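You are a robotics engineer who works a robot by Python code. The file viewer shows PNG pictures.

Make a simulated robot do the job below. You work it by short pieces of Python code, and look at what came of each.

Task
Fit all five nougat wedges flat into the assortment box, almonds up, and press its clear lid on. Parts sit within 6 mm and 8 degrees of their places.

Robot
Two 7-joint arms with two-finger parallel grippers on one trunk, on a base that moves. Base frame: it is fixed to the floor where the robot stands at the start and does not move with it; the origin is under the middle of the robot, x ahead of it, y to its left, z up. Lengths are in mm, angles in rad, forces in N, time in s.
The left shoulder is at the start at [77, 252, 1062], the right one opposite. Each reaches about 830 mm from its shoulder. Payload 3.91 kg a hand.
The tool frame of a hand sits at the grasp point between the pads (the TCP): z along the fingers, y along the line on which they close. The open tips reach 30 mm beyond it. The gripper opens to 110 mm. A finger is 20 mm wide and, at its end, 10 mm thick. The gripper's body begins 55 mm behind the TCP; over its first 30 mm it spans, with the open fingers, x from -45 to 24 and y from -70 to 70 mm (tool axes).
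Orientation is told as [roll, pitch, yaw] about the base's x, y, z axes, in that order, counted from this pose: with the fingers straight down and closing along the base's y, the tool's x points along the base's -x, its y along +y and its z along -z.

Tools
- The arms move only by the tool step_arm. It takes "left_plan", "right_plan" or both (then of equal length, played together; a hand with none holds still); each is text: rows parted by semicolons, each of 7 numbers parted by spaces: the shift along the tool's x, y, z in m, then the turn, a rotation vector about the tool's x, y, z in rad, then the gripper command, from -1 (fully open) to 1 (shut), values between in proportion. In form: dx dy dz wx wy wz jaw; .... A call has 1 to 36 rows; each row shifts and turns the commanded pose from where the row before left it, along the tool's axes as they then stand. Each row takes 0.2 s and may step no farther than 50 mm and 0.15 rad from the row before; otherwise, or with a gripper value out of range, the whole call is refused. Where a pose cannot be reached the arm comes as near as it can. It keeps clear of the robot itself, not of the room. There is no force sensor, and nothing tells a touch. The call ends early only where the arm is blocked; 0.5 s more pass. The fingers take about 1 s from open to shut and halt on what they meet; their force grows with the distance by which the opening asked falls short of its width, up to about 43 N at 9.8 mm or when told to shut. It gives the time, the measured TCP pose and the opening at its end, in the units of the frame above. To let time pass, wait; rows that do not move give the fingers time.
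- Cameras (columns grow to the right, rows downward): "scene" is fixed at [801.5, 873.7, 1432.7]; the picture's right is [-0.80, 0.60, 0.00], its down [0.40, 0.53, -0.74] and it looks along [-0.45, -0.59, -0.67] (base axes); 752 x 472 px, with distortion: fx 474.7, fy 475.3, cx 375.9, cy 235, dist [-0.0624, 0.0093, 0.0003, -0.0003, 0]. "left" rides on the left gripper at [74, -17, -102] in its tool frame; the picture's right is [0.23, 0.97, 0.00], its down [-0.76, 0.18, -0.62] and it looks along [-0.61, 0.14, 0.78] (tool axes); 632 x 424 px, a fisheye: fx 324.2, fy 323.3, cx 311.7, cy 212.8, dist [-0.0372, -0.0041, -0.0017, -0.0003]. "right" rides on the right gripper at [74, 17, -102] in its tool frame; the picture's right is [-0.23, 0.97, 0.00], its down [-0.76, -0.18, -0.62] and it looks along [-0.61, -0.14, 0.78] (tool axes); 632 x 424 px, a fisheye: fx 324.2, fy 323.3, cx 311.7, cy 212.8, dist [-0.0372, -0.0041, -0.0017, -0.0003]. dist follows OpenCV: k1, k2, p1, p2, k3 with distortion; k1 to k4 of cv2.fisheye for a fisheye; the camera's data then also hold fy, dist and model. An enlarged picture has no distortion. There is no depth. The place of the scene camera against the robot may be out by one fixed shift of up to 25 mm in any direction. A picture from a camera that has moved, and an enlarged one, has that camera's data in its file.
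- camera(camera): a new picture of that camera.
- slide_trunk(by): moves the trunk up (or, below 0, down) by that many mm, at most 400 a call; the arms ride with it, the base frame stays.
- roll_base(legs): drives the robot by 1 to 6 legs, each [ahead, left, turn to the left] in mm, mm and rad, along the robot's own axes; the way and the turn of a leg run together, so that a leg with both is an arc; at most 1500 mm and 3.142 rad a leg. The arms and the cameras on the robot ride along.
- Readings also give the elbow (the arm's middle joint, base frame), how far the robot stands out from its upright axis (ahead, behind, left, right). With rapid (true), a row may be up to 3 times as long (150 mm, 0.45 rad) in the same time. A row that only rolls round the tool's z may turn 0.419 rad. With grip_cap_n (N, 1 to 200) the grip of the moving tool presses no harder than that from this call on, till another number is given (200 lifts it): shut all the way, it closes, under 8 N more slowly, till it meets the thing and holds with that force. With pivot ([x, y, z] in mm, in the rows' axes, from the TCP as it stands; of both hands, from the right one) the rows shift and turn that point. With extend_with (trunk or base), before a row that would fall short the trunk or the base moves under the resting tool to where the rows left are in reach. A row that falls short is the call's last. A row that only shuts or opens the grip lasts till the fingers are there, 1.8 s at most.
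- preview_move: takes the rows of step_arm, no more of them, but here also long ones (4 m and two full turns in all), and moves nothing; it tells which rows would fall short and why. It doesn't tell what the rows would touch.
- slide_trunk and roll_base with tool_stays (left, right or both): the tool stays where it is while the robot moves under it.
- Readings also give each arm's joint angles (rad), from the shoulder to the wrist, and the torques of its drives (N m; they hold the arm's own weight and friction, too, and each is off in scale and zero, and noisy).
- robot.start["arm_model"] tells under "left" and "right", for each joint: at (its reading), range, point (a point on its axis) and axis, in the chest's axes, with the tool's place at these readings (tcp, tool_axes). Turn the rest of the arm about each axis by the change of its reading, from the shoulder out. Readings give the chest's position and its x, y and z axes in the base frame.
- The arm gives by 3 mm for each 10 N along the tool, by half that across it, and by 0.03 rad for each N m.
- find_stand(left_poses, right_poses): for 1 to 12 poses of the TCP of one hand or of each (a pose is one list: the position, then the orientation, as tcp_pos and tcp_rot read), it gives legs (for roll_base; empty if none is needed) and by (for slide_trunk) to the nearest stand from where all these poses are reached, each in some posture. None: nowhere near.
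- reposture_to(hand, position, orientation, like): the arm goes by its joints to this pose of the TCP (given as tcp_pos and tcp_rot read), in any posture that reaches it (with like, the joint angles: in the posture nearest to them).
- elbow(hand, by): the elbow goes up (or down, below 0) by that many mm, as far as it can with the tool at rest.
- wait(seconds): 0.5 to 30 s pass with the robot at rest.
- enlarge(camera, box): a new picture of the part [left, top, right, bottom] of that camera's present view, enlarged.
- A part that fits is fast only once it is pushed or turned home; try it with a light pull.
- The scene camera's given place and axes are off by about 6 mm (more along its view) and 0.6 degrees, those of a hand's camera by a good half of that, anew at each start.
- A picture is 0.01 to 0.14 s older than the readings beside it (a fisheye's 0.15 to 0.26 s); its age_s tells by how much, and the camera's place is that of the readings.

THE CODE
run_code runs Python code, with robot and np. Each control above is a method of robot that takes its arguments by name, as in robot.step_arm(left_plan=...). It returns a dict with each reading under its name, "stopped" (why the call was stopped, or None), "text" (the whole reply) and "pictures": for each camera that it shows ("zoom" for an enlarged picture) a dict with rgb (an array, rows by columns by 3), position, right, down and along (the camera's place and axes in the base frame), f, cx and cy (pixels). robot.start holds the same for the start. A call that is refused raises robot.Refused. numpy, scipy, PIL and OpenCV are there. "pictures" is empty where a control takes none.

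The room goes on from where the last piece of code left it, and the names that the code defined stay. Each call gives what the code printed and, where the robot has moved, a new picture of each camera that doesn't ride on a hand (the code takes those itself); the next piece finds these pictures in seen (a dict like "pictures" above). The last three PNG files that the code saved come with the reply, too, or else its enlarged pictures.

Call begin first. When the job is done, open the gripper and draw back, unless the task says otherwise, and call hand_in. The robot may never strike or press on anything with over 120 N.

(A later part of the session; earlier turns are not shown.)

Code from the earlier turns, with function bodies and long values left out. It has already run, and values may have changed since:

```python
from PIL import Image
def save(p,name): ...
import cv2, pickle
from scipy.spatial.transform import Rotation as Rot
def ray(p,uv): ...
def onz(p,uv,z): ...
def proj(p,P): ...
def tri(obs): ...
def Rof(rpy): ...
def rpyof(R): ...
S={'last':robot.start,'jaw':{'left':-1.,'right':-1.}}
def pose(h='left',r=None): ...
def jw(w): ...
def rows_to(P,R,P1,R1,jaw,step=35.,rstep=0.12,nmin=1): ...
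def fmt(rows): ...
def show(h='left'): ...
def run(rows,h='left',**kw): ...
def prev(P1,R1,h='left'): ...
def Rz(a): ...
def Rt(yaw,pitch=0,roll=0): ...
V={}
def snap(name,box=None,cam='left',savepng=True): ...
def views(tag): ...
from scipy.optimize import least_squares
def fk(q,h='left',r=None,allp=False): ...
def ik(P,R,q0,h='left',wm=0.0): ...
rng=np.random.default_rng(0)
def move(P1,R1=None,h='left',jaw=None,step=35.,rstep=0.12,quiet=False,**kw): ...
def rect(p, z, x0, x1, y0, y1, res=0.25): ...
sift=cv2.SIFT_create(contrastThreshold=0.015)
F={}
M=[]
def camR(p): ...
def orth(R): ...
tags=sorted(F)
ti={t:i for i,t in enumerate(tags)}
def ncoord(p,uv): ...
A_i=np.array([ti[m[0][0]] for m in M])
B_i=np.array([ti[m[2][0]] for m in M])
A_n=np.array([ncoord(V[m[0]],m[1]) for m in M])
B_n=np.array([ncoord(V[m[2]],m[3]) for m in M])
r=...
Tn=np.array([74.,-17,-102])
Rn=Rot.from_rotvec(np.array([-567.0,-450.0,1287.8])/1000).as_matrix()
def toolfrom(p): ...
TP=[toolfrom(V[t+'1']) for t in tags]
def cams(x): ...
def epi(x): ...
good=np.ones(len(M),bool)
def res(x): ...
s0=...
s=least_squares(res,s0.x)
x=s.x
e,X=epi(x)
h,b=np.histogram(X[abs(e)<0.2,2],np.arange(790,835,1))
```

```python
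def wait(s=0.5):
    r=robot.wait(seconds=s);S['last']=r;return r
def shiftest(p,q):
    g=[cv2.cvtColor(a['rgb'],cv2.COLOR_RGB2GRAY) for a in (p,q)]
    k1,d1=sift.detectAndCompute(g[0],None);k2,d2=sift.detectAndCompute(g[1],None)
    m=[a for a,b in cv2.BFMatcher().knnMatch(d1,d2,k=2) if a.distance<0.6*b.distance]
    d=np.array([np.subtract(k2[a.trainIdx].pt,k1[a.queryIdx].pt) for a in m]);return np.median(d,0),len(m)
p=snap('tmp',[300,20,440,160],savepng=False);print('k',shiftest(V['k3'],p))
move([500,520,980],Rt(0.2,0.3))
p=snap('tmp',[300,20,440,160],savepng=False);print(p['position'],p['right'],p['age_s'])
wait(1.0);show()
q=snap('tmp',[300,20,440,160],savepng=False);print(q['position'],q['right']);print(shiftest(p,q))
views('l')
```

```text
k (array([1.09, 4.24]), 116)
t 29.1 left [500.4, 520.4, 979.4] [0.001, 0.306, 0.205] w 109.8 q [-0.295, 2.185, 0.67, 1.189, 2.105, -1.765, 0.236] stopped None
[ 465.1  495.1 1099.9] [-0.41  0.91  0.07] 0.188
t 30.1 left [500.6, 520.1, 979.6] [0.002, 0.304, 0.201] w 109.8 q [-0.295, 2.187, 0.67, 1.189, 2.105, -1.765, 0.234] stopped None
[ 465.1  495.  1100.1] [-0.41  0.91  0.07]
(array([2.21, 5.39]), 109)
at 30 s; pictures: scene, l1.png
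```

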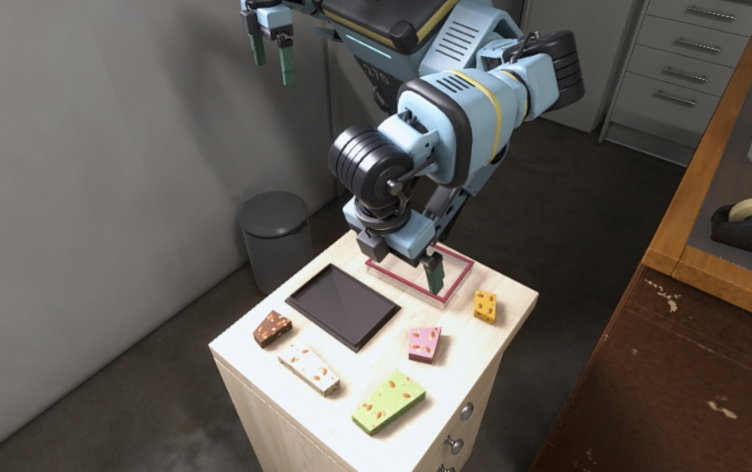

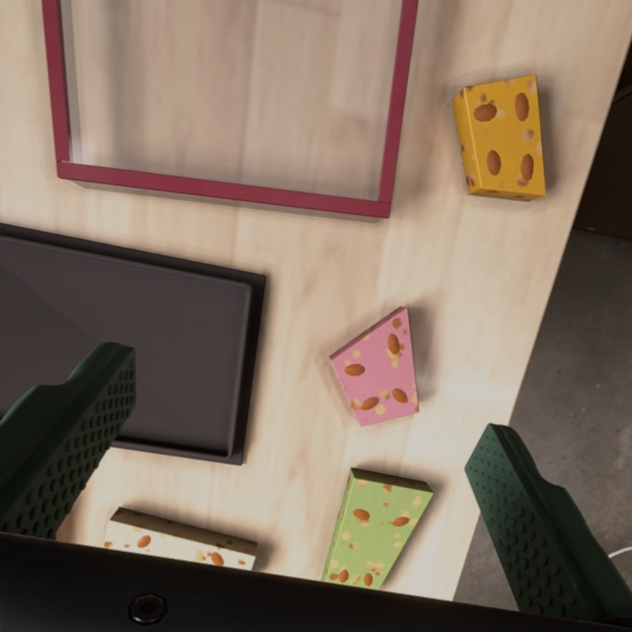

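```python
Vold=dict(V);V={k:v for k,v in V.items() if k[0]=='l'}
def views(tag):
    wait(1.0)
    snap(tag+'1',[150,0,470,280],savepng=False)
    snap(tag+'2',[190,20,330,160],savepng=False);snap(tag+'3',[300,20,440,160],savepng=False)
    snap(tag+'4',[190,130,330,270],savepng=False);snap(tag+'5',[300,130,440,270],savepng=False)
for t,P,R in [('a',[520,490,1030],Rt(0.31,0.42)),('b',[560,440,950],Rt(0.2,0.2)),('c',[440,450,970],Rt(0.2,0.35)),('d',[520,570,930],Rt(0.3,0.15)),
              ('e',[530,560,970],Rt(1.3,0.3)),('f',[590,450,950],Rt(1.7,0.3)),('g',[390,580,960],Rt(1.7,0.35)),('h',[430,490,1000],Rt(2.4,0.4)),
              ('m',[470,500,930],Rt(0.6,0.0)),('i',[450,490,990],Rt(-1.2,0.35)),('j',[545,500,970],Rt(-1.4,0.35)),('k',[560,400,960],Rt(-0.9,0.4))]:
    move(P,R,quiet=True);views(t)
show()
def features():
    F={}
    for k,p in V.items():
        if len(k)==2 and k[1] in '2345':
            c=onz(p,[[0,0],[631,0],[631,631],[0,631]],820)
            x0,y0=np.maximum(c.min(0)[:2],[250,240]);x1,y1=np.minimum(c.max(0)[:2],[740,730])
            if x1-x0<20 or y1-y0<20: continue
            im=rect(p,820,x0,x1,y0,y1,0.25)
            g=cv2.cvtColor(im,cv2.COLOR_RGB2GRAY)
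            m=cv2.erode((im.sum(2)>0).astype(np.uint8),np.ones((15,15)))
            kp,de=sift.detectAndCompute(g,m)
            if not kp: continue
            pt=np.array([q.pt for q in kp]);W=np.c_[x0+pt[:,1]*.25,y0+pt[:,0]*.25,np.full(len(pt),820)]
            uv=proj(p,W)
            F[k[0]]=F.get(k[0],[])+[(k,W[i],uv[i],de[i],kp[i].size,kp[i].angle) for i in range(len(kp))]
    M=[];ks=sorted(F)
    for i,a in enumerate(ks):
        for b in ks[i+1:]:
            Da=np.array([f[3] for f in F[a]]);Db=np.array([f[3] for f in F[b]])
            Wa=np.array([f[1] for f in F[a]]);Wb=np.array([f[1] for f in F[b]])
            D=np.sqrt(np.maximum((Da**2).sum(1)[:,None]+(Db**2).sum(1)[None]-2*Da@Db.T,0))
            d=np.linalg.norm(Wa[:,None]-Wb[None],axis=2);D[d>20]=1e4;mm=[]
            for u in range(len(Da)):
                v=D[u].argmin()
                if D[u,v]>170: continue
                oth=D[u][np.linalg.norm(Wb-Wb[v],axis=1)>1.0].min()
                da=abs((F[a][u][5]-F[b][v][5]+180)%360-180)
                if D[u,v]<0.65*oth and da<10 and 0.8<F[a][u][4]/F[b][v][4]<1.25:
                    mm.append((F[a][u][0],F[a][u][2],F[b][v][0],F[b][v][2]))
            M+=[mm[j] for j in rng.permutation(len(mm))[:80]]
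    return F,M
F,M=features();print(len(M))
tags=sorted(F);ti={t:i for i,t in enumerate(tags)}
A_i=np.array([ti[m[0][0]] for m in M]);B_i=np.array([ti[m[2][0]] for m in M])
A_n=np.array([ncoord(V[m[0]],m[1]) for m in M]);B_n=np.array([ncoord(V[m[2]],m[3]) for m in M])
TP=[toolfrom(V[t+'1']) for t in tags];good=np.ones(len(M),bool)
x=np.zeros(6+6*len(tags))
s0=least_squares(lambda x:np.r_[epi(x)[0]/.5,x[:3]/3,x[3:6]/6,(x[6:].reshape(-1,6)/[.55,.55,.55,1.5,1.5,1.5]).ravel()],x,loss='soft_l1')
good=abs(epi(s0.x)[0])<0.8
s=least_squares(res,s0.x);x=s.x
e,X=epi(x);print(x[:6],np.percentile(abs(e),[50,80,95]));print(x[6:].reshape(-1,6))
print('sd',np.sqrt(np.diag(np.linalg.inv(s.jac.T@s.jac)))[:6])
h,b=np.histogram(X[abs(e)<0.2,2],np.arange(790,835,1));print([(int(i),int(j)) for i,j in zip(b,h)])
pickle.dump(V,open('V.pkl','wb'))
```

```text
t 62.9 left [560.5, 397.8, 961.0] [-0.002, 0.402, -0.899] w 109.8 q [-0.422, 2.491, 0.768, 1.321, 1.948, -1.677, -0.476] stopped None
2955
[ 2.57  2.11  2.13  3.07 -3.02 -2.47] [0.05 0.23 6.7 ]
[[-0.59  0.38  0.54  0.06  0.74  0.57]
 [-0.67  0.63  0.86 -0.08  0.85  0.  ]
 [ 0.3   0.06 -0.49 -0.18 -1.1  -0.73]
 [ 0.17  0.42  0.16  1.11 -0.58  1.64]
 [-0.26  0.5   0.35  0.33  0.31 -0.59]
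 [ 0.01 -0.21 -0.17  0.06 -0.04  0.49]
 [ 0.56 -0.33 -0.2  -0.61 -0.44 -1.2 ]
 [ 0.1  -0.27  0.32  0.03  0.3  -0.22]
 [ 0.45 -0.05 -0.41 -0.32 -0.23 -0.3 ]
 [-0.56 -0.01 -1.22  0.24  1.26 -0.02]
 [-0.36 -0.45  0.13  0.37  0.45 -0.58]
 [ 0.53 -0.22  0.56 -0.01 -1.36  0.69]
 [ 0.31 -0.44 -0.42 -0.83  0.59  0.44]]
sd [0.5  0.27 1.31 0.85 1.07 1.95]
[(790, 1), (791, 0), (792, 0), (793, 0), (794, 2), (795, 0), (796, 0), (797, 0), (798, 4), (799, 8), (800, 36), (801, 35), (802, 16), (803, 17), (804, 11), (805, 6), (806, 8), (807, 4), (808, 9), (809, 2), (810, 4), (811, 4), (812, 4), (813, 7), (814, 5), (815, 2), (816, 3), (817, 10), (818, 16), (819, 54), (820, 801), (821, 1134), (822, 48), (823, 15), (824, 12), (825, 12), (826, 4), (827, 13), (828, 2), (829, 1), (830, 0), (831, 0), (832, 0), (833, 0)]
at 63 s; pictures: scene, 186_zoom.png, 187_zoom.png, 188_zoom.png
```

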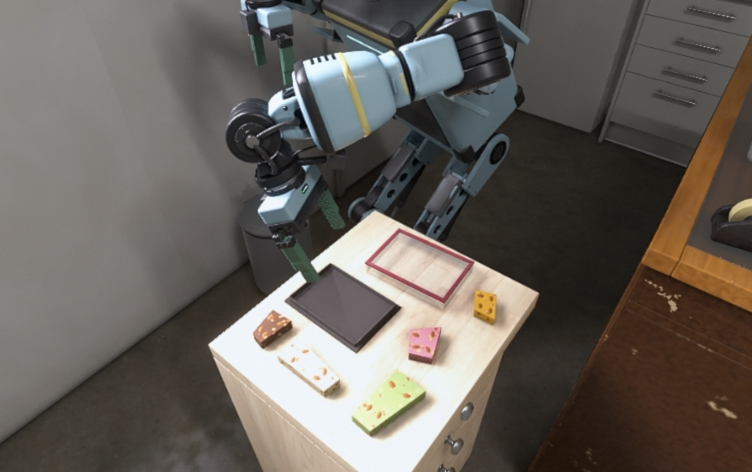

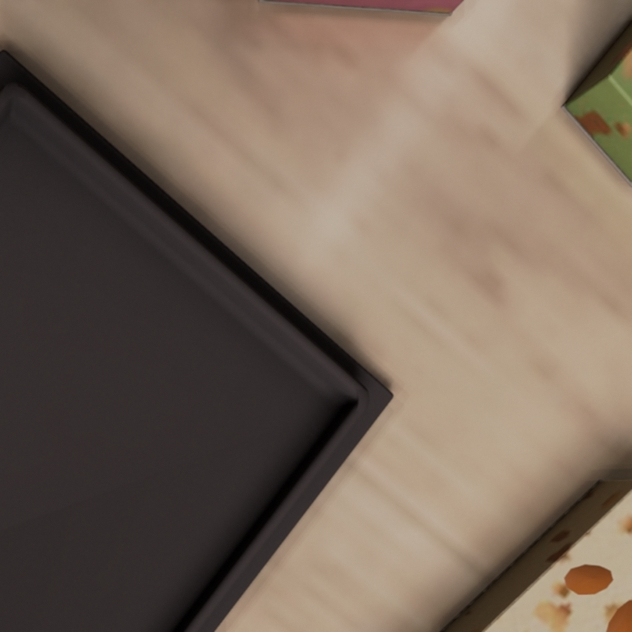

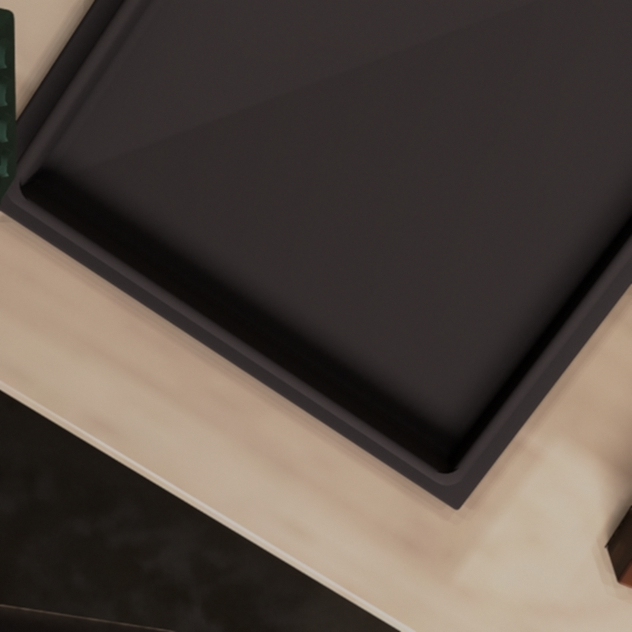

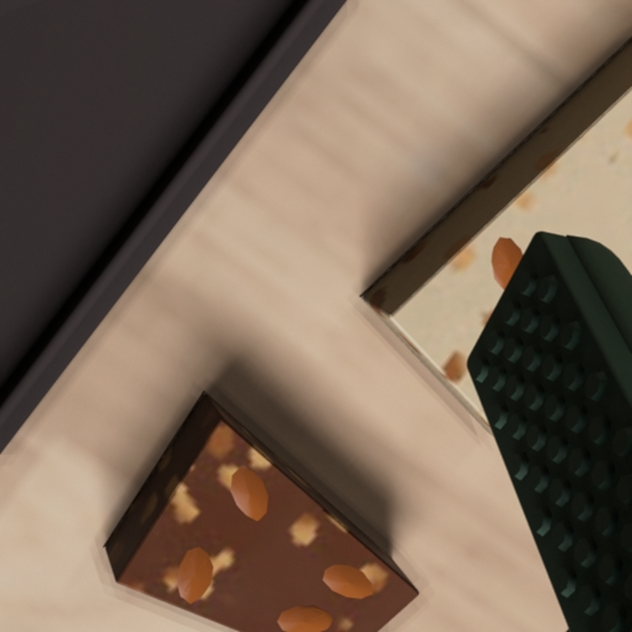

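```python
HE=x[:6].copy();O,RR=cams(x)
C={}
for k,p in V.items():
    if len(k)==2 and k[0] in ti:
        q=dict(p);i=ti[k[0]];q['position']=O[i];q['right'],q['down'],q['along']=RR[i].T;C[k]=q
def corr(p):
    P,R=toolfrom(p);q=dict(p);Rc=R@Rn@Rot.from_rotvec(HE[3:]/1000).as_matrix()
    q['position']=P+R@(Tn+HE[:3]);q['right'],q['down'],q['along']=Rc.T;q['tool']=(P,R);return q
def mosaic(t,z,x0,x1,y0,y1,res=0.25,C=C):
    im=rect(C[t+'1'],z,x0,x1,y0,y1,res)
    for j in '2345':
        if t+j in C:
            a=rect(C[t+j],z,x0,x1,y0,y1,res);m=cv2.erode((a.sum(2)>0).astype(np.uint8),np.ones((7,7)))>0
            im[m]=a[m]
    return im
def gridon(im,x0,y0,res,st=10):
    im=im.copy();H,W=im.shape[:2]
    for X in np.arange(np.ceil(x0/st)*st,x0+H*res,st):
        r=int(round((X-x0)/res));cv2.line(im,(0,r),(6,r),(0,255,255),1);cv2.putText(im,str(int(X)),(8,r+4),0,0.35,(0,255,255),1)
    for Y in np.arange(np.ceil(y0/st)*st,y0+W*res,st):
        c=int(round((Y-y0)/res));cv2.line(im,(c,0),(c,6),(0,255,255),1);cv2.putText(im,str(int(Y)),(c-10,16),0,0.35,(0,255,255),1)
    return im
def sv(im,n): Image.fromarray(im).save(n)
sv(gridon(mosaic('a',821,260,720,260,700,0.5),260,260,0.5,20),'m1.png')
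sv(gridon(mosaic('j',821,260,720,260,700,0.5),260,260,0.5,20),'m2.png')
sv(gridon(mosaic('f',821,260,720,260,700,0.5),260,260,0.5,20),'m3.png')
```

```text
at 63 s; pictures: m1.png, m2.png, m3.png
```

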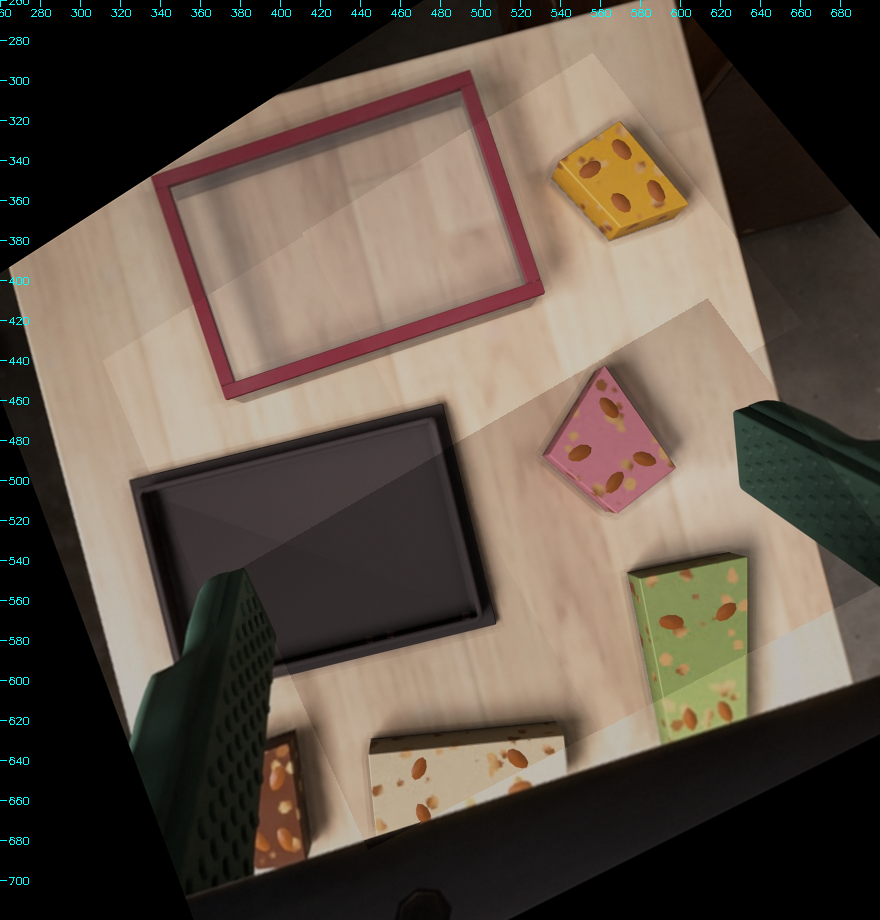

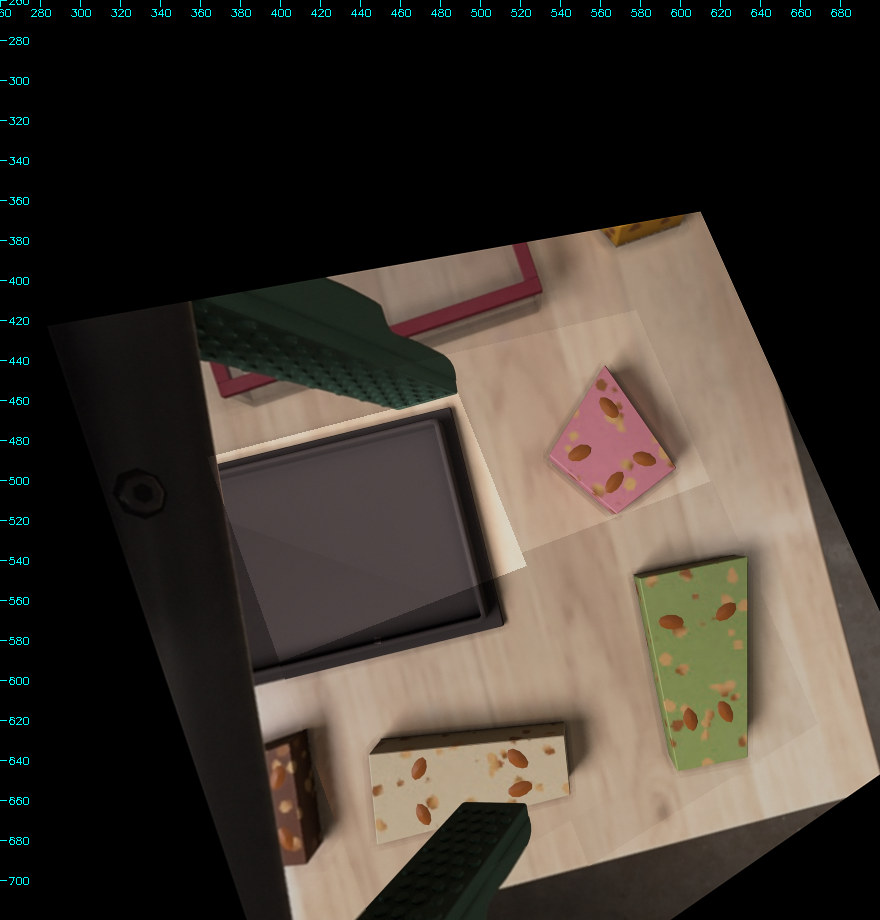

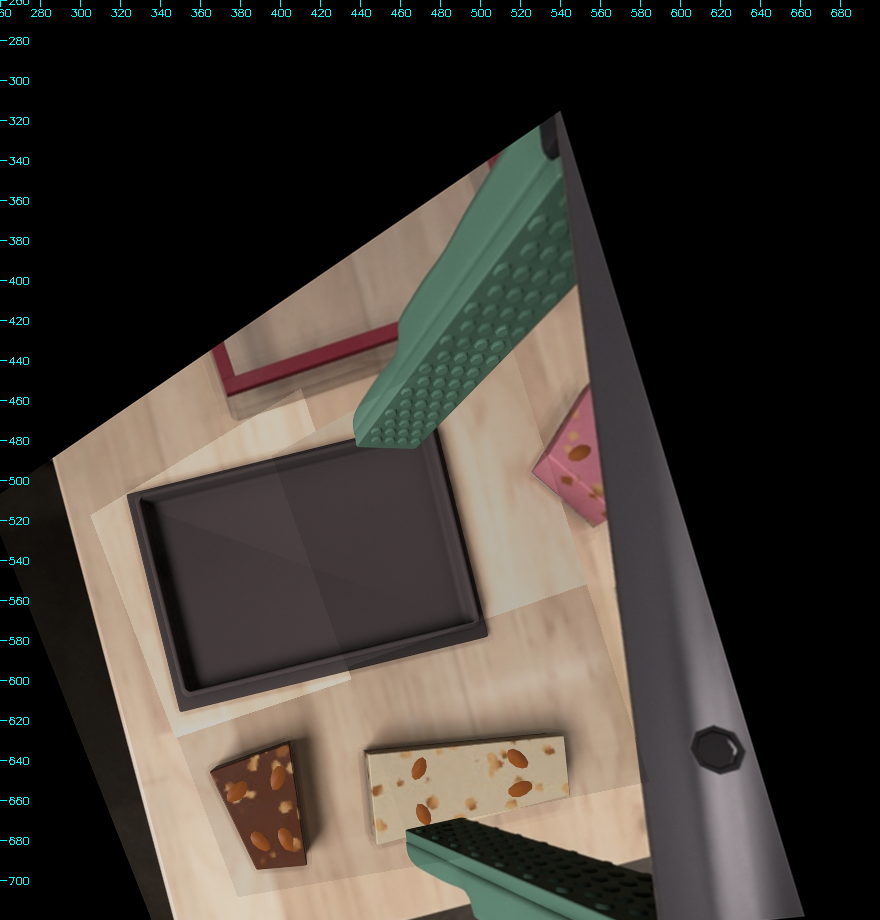

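```python
W0={'yellow':[(320.5,570),(361.5,603.5),(373,564.5),(340,540)],
'pink':[(442.5,562),(493.5,597.5),(516.5,567.5),(487.5,535)],
'green':[(548.5,579.5),(538.5,633.5),(638,633.5),(645,599)],
'white':[(637,444.5),(627.5,541.5),(657.5,544.5),(682,448)],
'brown':[(646,365.5),(632,403.5),(692,413),(694.5,388.5)]}
W0={k:np.array(v,float) for k,v in W0.items()}
def crop(t,poly,z,res=0.2,mar=10,size=None,C=C,draw=True):
    c=(poly.min(0)+poly.max(0))/2;hs=(np.ptp(poly,axis=0).max()/2+mar) if size is None else size
    x0,y0=c-hs;im=mosaic(t,z,x0,x0+2*hs,y0,y0+2*hs,res,C).copy()
    if draw:
        pts=((poly[:,::-1]-[y0,x0])/res*16).astype(np.int32);cv2.polylines(im,[pts],True,(0,255,255),1,cv2.LINE_AA,4)
    return im
def tile(ims,n):
    h=max(i.shape[0] for i in ims);w=max(i.shape[1] for i in ims);rows=-(-len(ims)//n)
    o=np.zeros((h*rows,w*n,3),np.uint8)
    for j,i in enumerate(ims): o[j//n*h:j//n*h+i.shape[0],j%n*w:j%n*w+i.shape[1]]=i
    return o
sv(tile([crop(t,W0[k],821,0.18,size=45) for k,t in [('yellow','i'),('yellow','g'),('pink','j'),('pink','e')]],2),'m1.png')
sv(tile([crop(t,W0[k],821,0.22,size=58) for k,t in [('green','j'),('green','e'),('white','b'),('white','f')]],2),'m2.png')
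sv(tile([crop(t,W0[k],821,0.18,size=45) for k,t in [('brown','f'),('brown','b')]],2),'m3.png')
```

```text
at 63 s; pictures: m1.png, m2.png, m3.png
```

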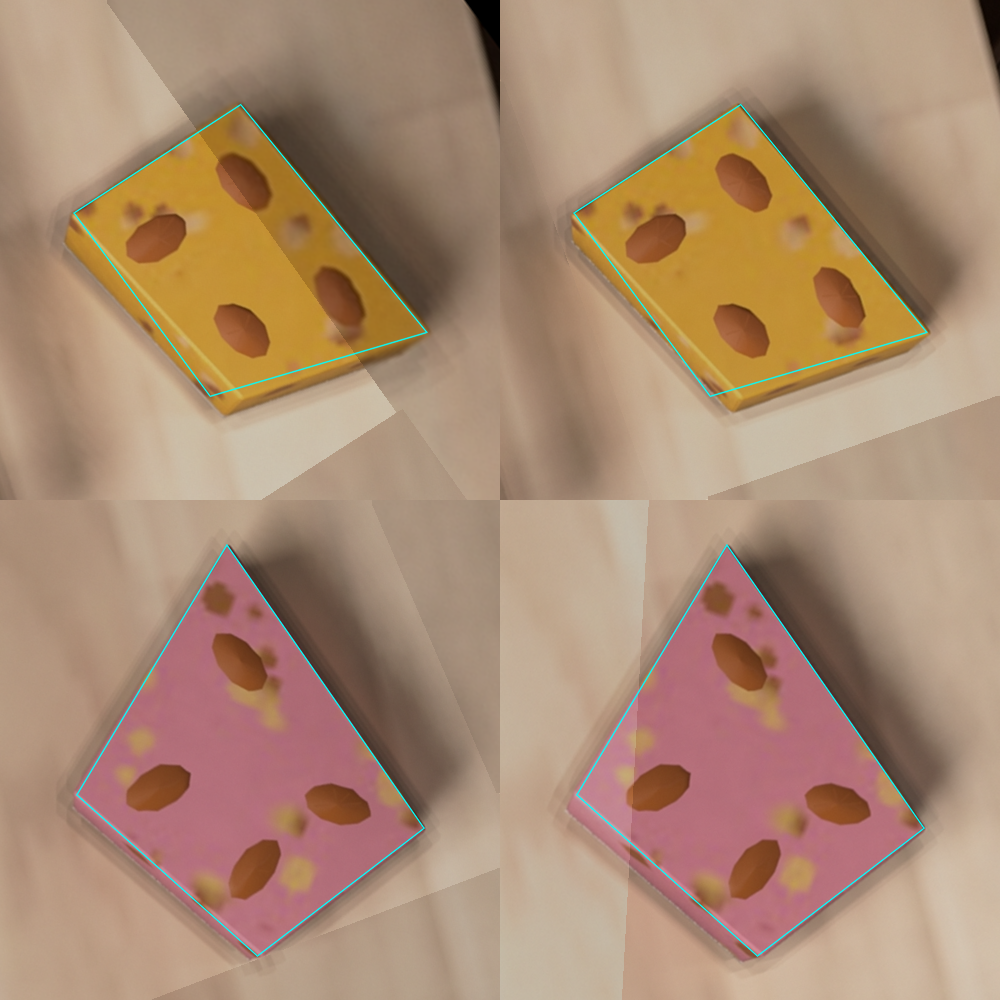

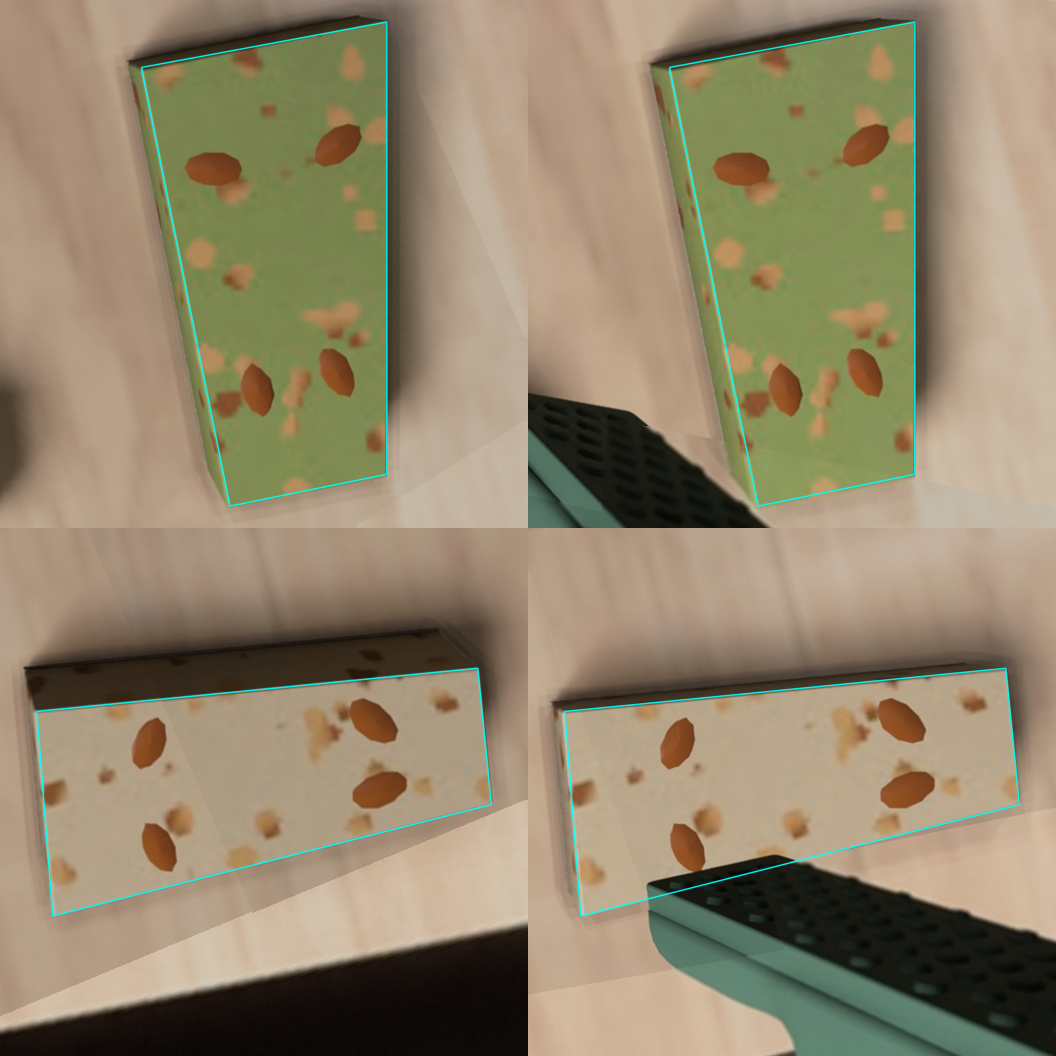

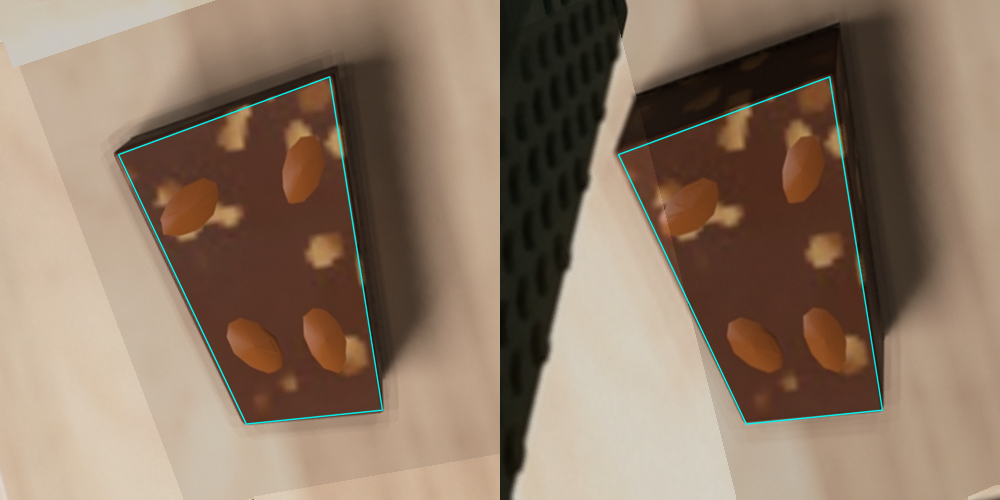

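```python
W0['yellow']=np.array([(320.5,570),(361.5,603.5),(372.3,569.2),(339.7,540.2)])
def desc(P):
    n=len(P);L=[np.linalg.norm(P[(i+1)%n]-P[i]) for i in range(n)]
    A=[np.degrees(np.arccos(np.dot(P[i-1]-P[i],P[(i+1)%n]-P[i])/L[i]/L[i-1])) for i in range(n)]
    ar=0.5*np.sum(P[:,0]*np.roll(P[:,1],-1)-P[:,1]*np.roll(P[:,0],-1))
    return np.array(L),np.array(A),round(ar)
for k in W0: print(k,*desc(W0[k]))
def gam(im,g=0.5): return (255*(im/255.)**g).astype(np.uint8)
# box corners seen from several views, on the plane z=812
def cornertiles(pts,z,ts,hs=14,res=0.11,g=0.55):
    ims=[]
    for c in pts:
        for t in ts:
            im=gam(mosaic(t,z,c[0]-hs,c[0]+hs,c[1]-hs,c[1]+hs,res),g).copy()
            m=int(hs/res);cv2.drawMarker(im,(m,m),(0,255,255),cv2.MARKER_CROSS,8,1);cv2.putText(im,t,(3,12),0,0.5,(0,255,255),1);ims.append(im)
    return tile(ims,len(ts))
sv(cornertiles([(507,331),(472,479),(571,502),(606,355)],812,'bfhk'),'m1.png')
sv(cornertiles([(350,339),(299,493),(404,528),(456,374)],828,'acgi'),'m2.png')
```

```text
yellow [52.95 35.96 43.63 35.45] [ 96.46  68.23 114.18  81.14] -1648
pink [62.14 37.8  43.56 52.48] [ 65.8   92.64 100.78 100.78] -2296
green [54.92 99.5  35.2  98.45] [ 89.07  79.51 101.47  89.95] -4419
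white [97.46 30.15 99.56 45.14] [91.15 90.12 98.54 80.2 ] -3683
brown [40.5  60.75 24.63 53.68] [ 84.85  78.77  86.83 109.55] -1829
at 63 s; pictures: m1.png, m2.png
```

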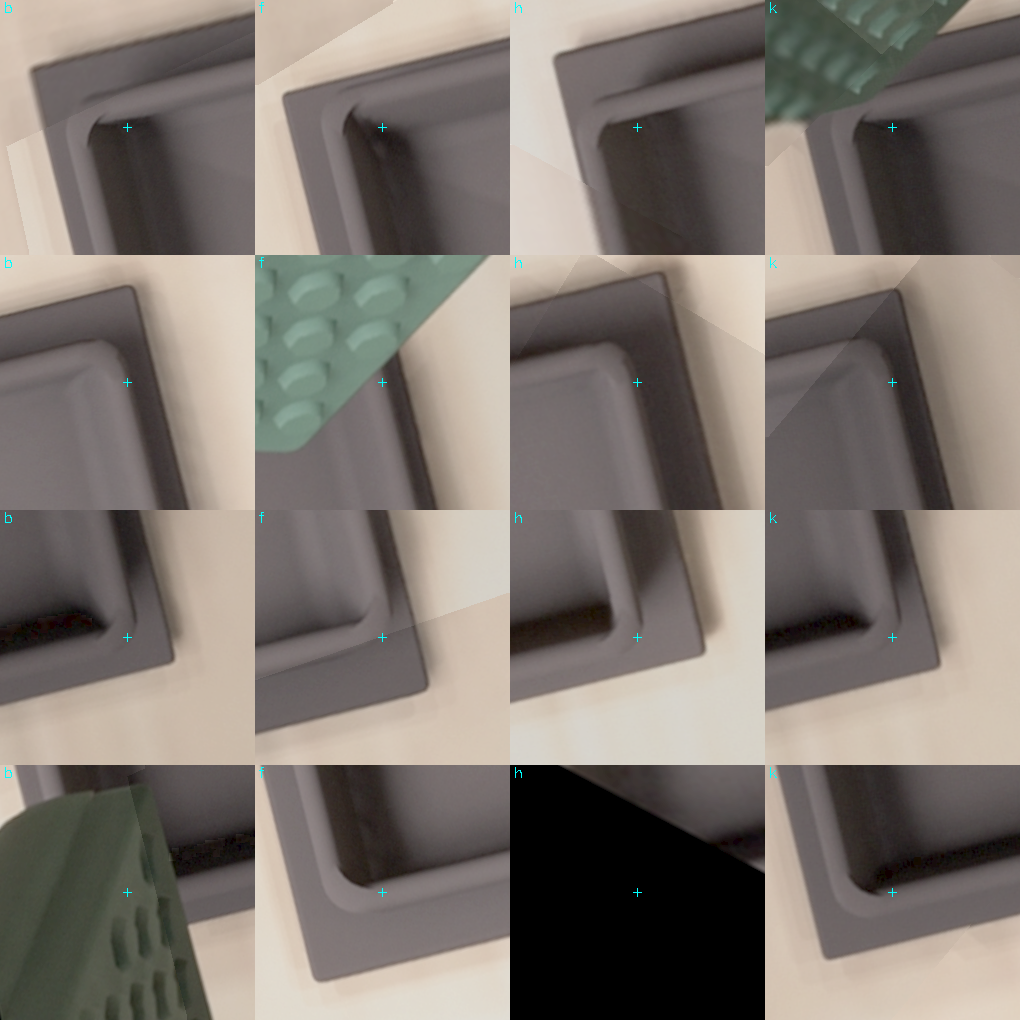

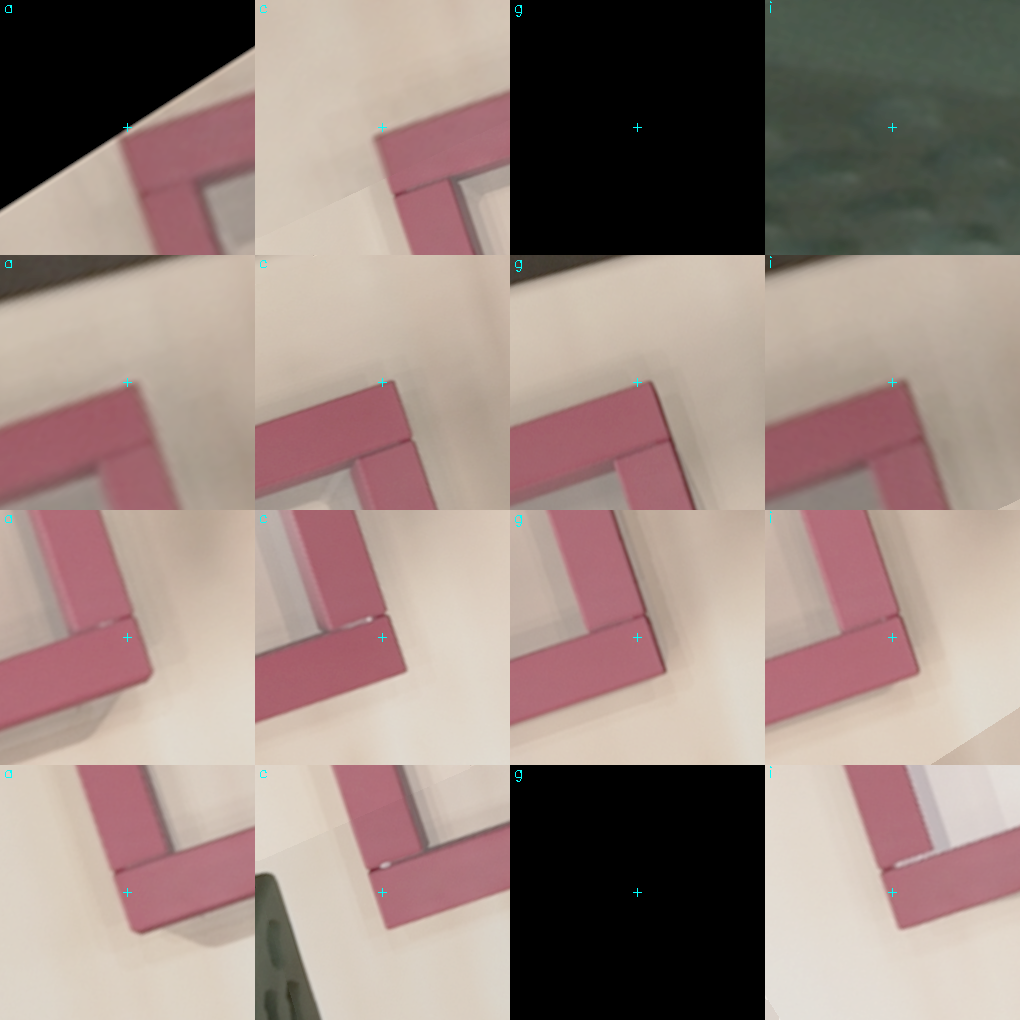

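```python
def tileobs(t,c,z,px,hs=14,res=0.11):
    P=np.array([c[0]-hs+px[1]*res,c[1]-hs+px[0]*res,z]);p=C[t+'1'];return p,proj(p,P)[0]
FL=[]
for c,ob in [((507,331),{'b':(31,71),'f':(28,94),'h':(44,54)}),((472,479),{'b':(133,30),'h':(154,16),'k':(137,33)}),((571,502),{'b':(175,151),'f':(174,179),'h':(196,144),'k':(176,156)}),((606,355),{'f':(60,217),'k':(60,195)})]:
    X,e=tri([tileobs(t,c,812,px) for t,px in ob.items()]);print(X,e);FL.append(X)
FL=np.array(FL);print(desc(FL[:,:2]),FL.mean(0))
move([500,430,960],Rt(0.24,0.1))
fs=[]
for w in [110,70,30]:
    run([[0,0,0,0,0,0,jw(w)]]);wait(1.0);print(S['last']['left_grip_width'])
    p=snap('f%d'%w,[150,90,490,300],savepng=False);fs.append(p);sv(gam(p['rgb'],0.7),'f%d.png'%w)
```

```text
[500.13 317.42 803.81] [0.4, 0.3, 0.3]
[459.64 481.98 803.66] [0.2, 0.1, 0.2]
[575.63 510.26 803.86] [0.0, 0.0, 0.1, 0.1]
[616.05 345.58 803.64] [0.0, 0.0]
(array([169.47, 119.39, 169.57, 119.29]), array([90.16, 89.88, 90.08, 89.87]), -20230) [537.86 413.81 803.74]
t 65.3 left [500.9, 432.0, 960.7] [-0.001, 0.101, 0.238] w 109.8 q [-0.182, 2.133, 0.668, 1.611, 2.032, -1.491, 0.609] stopped None
109.8
70.0
30.1
at 70 s; pictures: scene, f110.png, f70.png, f30.png
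```

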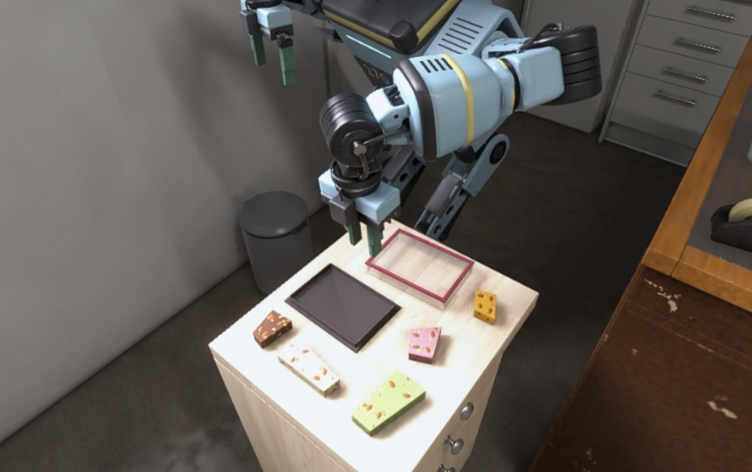

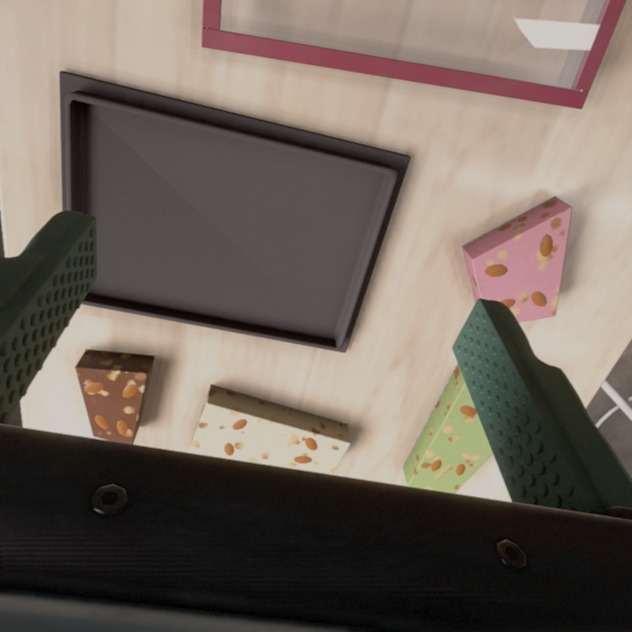

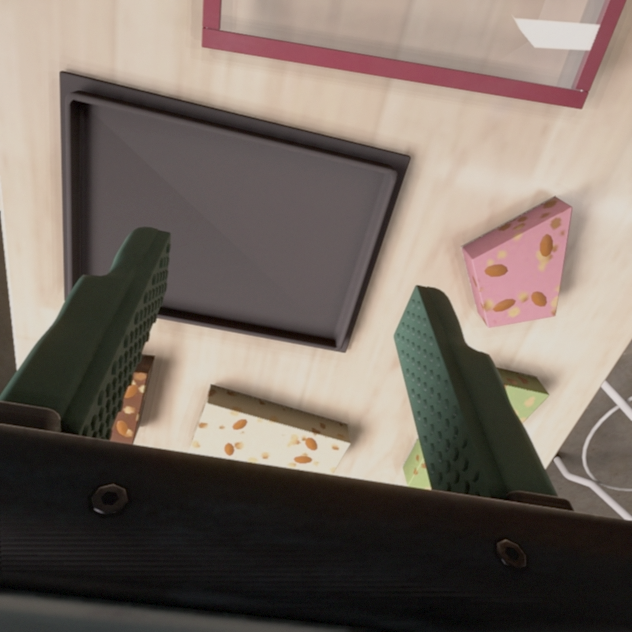

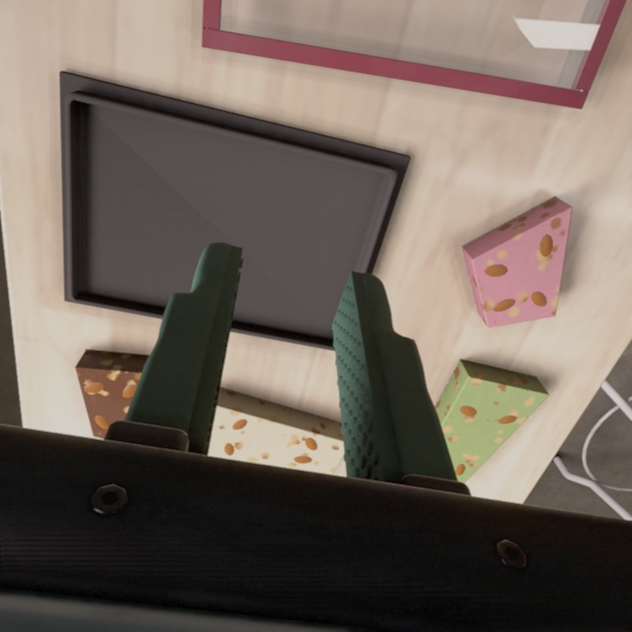

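```python
def toolcam(p,shift=(0,0,0)):
    q=dict(p);Rc=Rn@Rot.from_rotvec(HE[3:]/1000).as_matrix();q['position']=Tn+HE[:3]+np.array(shift);q['right'],q['down'],q['along']=Rc.T;return q
ws=[109.8,70,30.1]
for sgn,uvs in [(1,[(481,299),(417,286),(351,272)]),(1,[(453,346),(394,335),(332,322)]),(-1,[(96,217),(171,233),(242,248)])]:
    print(sgn,tri([(toolcam(p,(0,-sgn*w/2,0)),uv) for p,w,uv in zip(fs,ws,uvs)]))
# tiling, box frame: u along the length, v across
def R2(a): return np.array([[np.cos(a),-np.sin(a)],[np.sin(a),np.cos(a)]])
def cent(P):
    Q=np.roll(P,-1,0);cr=P[:,0]*Q[:,1]-P[:,1]*Q[:,0];return ((P+Q)*cr[:,None]).sum(0)/(3*cr.sum())
SH={k:v-cent(v) for k,v in W0.items()}
def put(k,x): return SH[k]@R2(x[2]).T+x[:2]
def edist(P,i,Q):  # signed distance of points Q outside edge i of clockwise P
    d=P[(i+1)%4]-P[i];n=np.array([-d[1],d[0]])/np.linalg.norm(d);return (np.atleast_2d(Q)-P[i])@n
names=['green','white','pink','brown','yellow']
def ang(v): return np.arctan2(v[1],v[0])
def tres(x,sg):
    T={k:put(k,x[3*i:3*i+3]) for i,k in enumerate(names)};g,hl,hw=x[15:18];r=[]
    G,Wh,Pk,B,Y=[T[k] for k in names]
    r+=list(-G[[3,0],0]-hl)+list(Wh[[0,1],0]-hl)
    r+=list(sg*G[[0,1],1]-hw)+list(-sg*G[[2,3],1]-hw)+list(sg*Wh[[3,0],1]-hw)+list(-sg*Wh[[1,2],1]-hw)
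    r+=list(sg*Pk[[2,3],1]-hw)+list(-sg*B[[0,1],1]-hw)+list(-sg*Y[[3,0],1]-hw)
    r+=list(edist(G,1,Pk[[1,2]])-g)+list(edist(G,1,B[[1,2]])-g)+list(edist(Wh,2,Pk[[3,0]])-g)+list(edist(Wh,2,Y[[2,3]])-g)
    r+=list(edist(Pk,0,B[[2,3]])-g)+list(edist(Pk,0,Y[[1,2]])-g)+list(edist(B,3,Y[[0,1]])-g)
    return np.array(r)
best=None
for sg in (1,-1):
    for it in range(25):
        x0=np.r_[np.c_[[-50,55,5,-10,25],np.array([5,3,25,-25,-28])*sg,rng.uniform(-3.14,3.14,5)].ravel(),2,74,49]
        s=least_squares(tres,x0,args=(sg,))
        if s.x[16]>0 and s.x[17]>0 and (best is None or s.cost<best[0]): best=(s.cost,sg,s.x,s.fun)
print(best)
TX={k:best[2][3*i:3*i+3] for i,k in enumerate(names)}
im=np.full((480,680,3),255,np.uint8)
col=dict(green=(120,180,60),white=(220,210,180),pink=(230,130,160),brown=(110,60,40),yellow=(230,180,30))
for k in names:
    P=put(k,TX[k]);print(k,P.round(1).tolist());cv2.fillPoly(im,[(np.c_[340+4*P[:,0],240-4*P[:,1]]).astype(np.int32)],col[k])
sv(im,'m1.png')
```

```text
1 (array([11.18,  0.69, 26.14]), [0.1, 0.1, 0.0])
1 (array([-7.28,  0.35, 26.77]), [0.1, 0.2, 0.1])
-1 (array([ 9.94, -0.42, 29.07]), [0.1, 0.1, 0.1])
(np.float64(1.0647356356479039), 1, array([-51.47,   3.59,  -1.77,  55.21,   3.23,  -3.24,   6.24,  25.52,  -4.01, -15.21, -23.21,   1.22,  20.63, -25.13,   0.99,   2.2 ,  74.32,
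        49.01]), array([-0.19,  0.19, -0.2 ,  0.2 ,  0.34, -0.34, -0.08,  0.08,  0.31, -0.41, -0.15,  0.04,  0.52, -0.42,  0.01,  0.26, -0.  , -0.17, -0.3 ,  0.24,
        0.2 , -0.15,  0.26, -0.34, -0.07,  0.15, -0.02, -0.28, -0.2 ,  0.38,  0.39, -0.26]))
green [[-74.5, 49.4], [-19.6, 48.7], [-38.9, -48.9], [-74.1, -49.1]]
white [[74.1, 48.6], [74.5, -48.9], [44.4, -49.0], [29.0, 49.3]]
pink [[35.3, -3.2], [-24.8, 12.6], [-16.9, 49.5], [26.6, 48.6]]
brown [[3.9, -49.0], [-36.5, -49.3], [-25.1, 10.4], [-1.2, 4.4]]
yellow [[6.5, -48.8], [0.8, 3.8], [35.5, -5.9], [42.0, -49.0]]
at 70 s; pictures: m1.png
```

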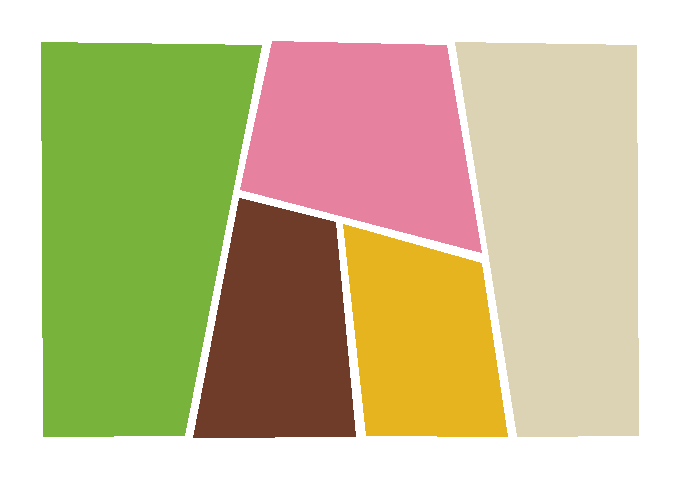

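```python
fs=[];ws=[];ims=[]
for w in [30,110]:
    run([[0,0,0,0,0,0,jw(w)]]);wait(1.0);w=S['last']['left_grip_width'];ws.append(w)
    p0=toolcam(snap('tmp',savepng=False))
    for sg in (-1,1):
        c=proj(p0,[0,sg*(w/2+3),25])[0]
        p=snap('tmp',[c[0]-30,c[1]-30,c[0]+30,c[1]+30],savepng=False);fs.append(p)
        im=gam(p['rgb'],0.6).copy();q=toolcam(p)
        for X in [[10,sg*w/2,30],[-10,sg*w/2,30],[10,sg*(w/2+10),30],[10,sg*w/2,20],[-10,sg*w/2,20]]:
            u=proj(q,X)[0];cv2.drawMarker(im,(int(round(u[0])),int(round(u[1]))),(255,0,0),cv2.MARKER_CROSS,10,1)
        ims.append(im)
print(ws);sv(tile(ims,2),'m1.png')
```

```text
[30.1, 109.8]
at 74 s; pictures: scene, m1.png
```

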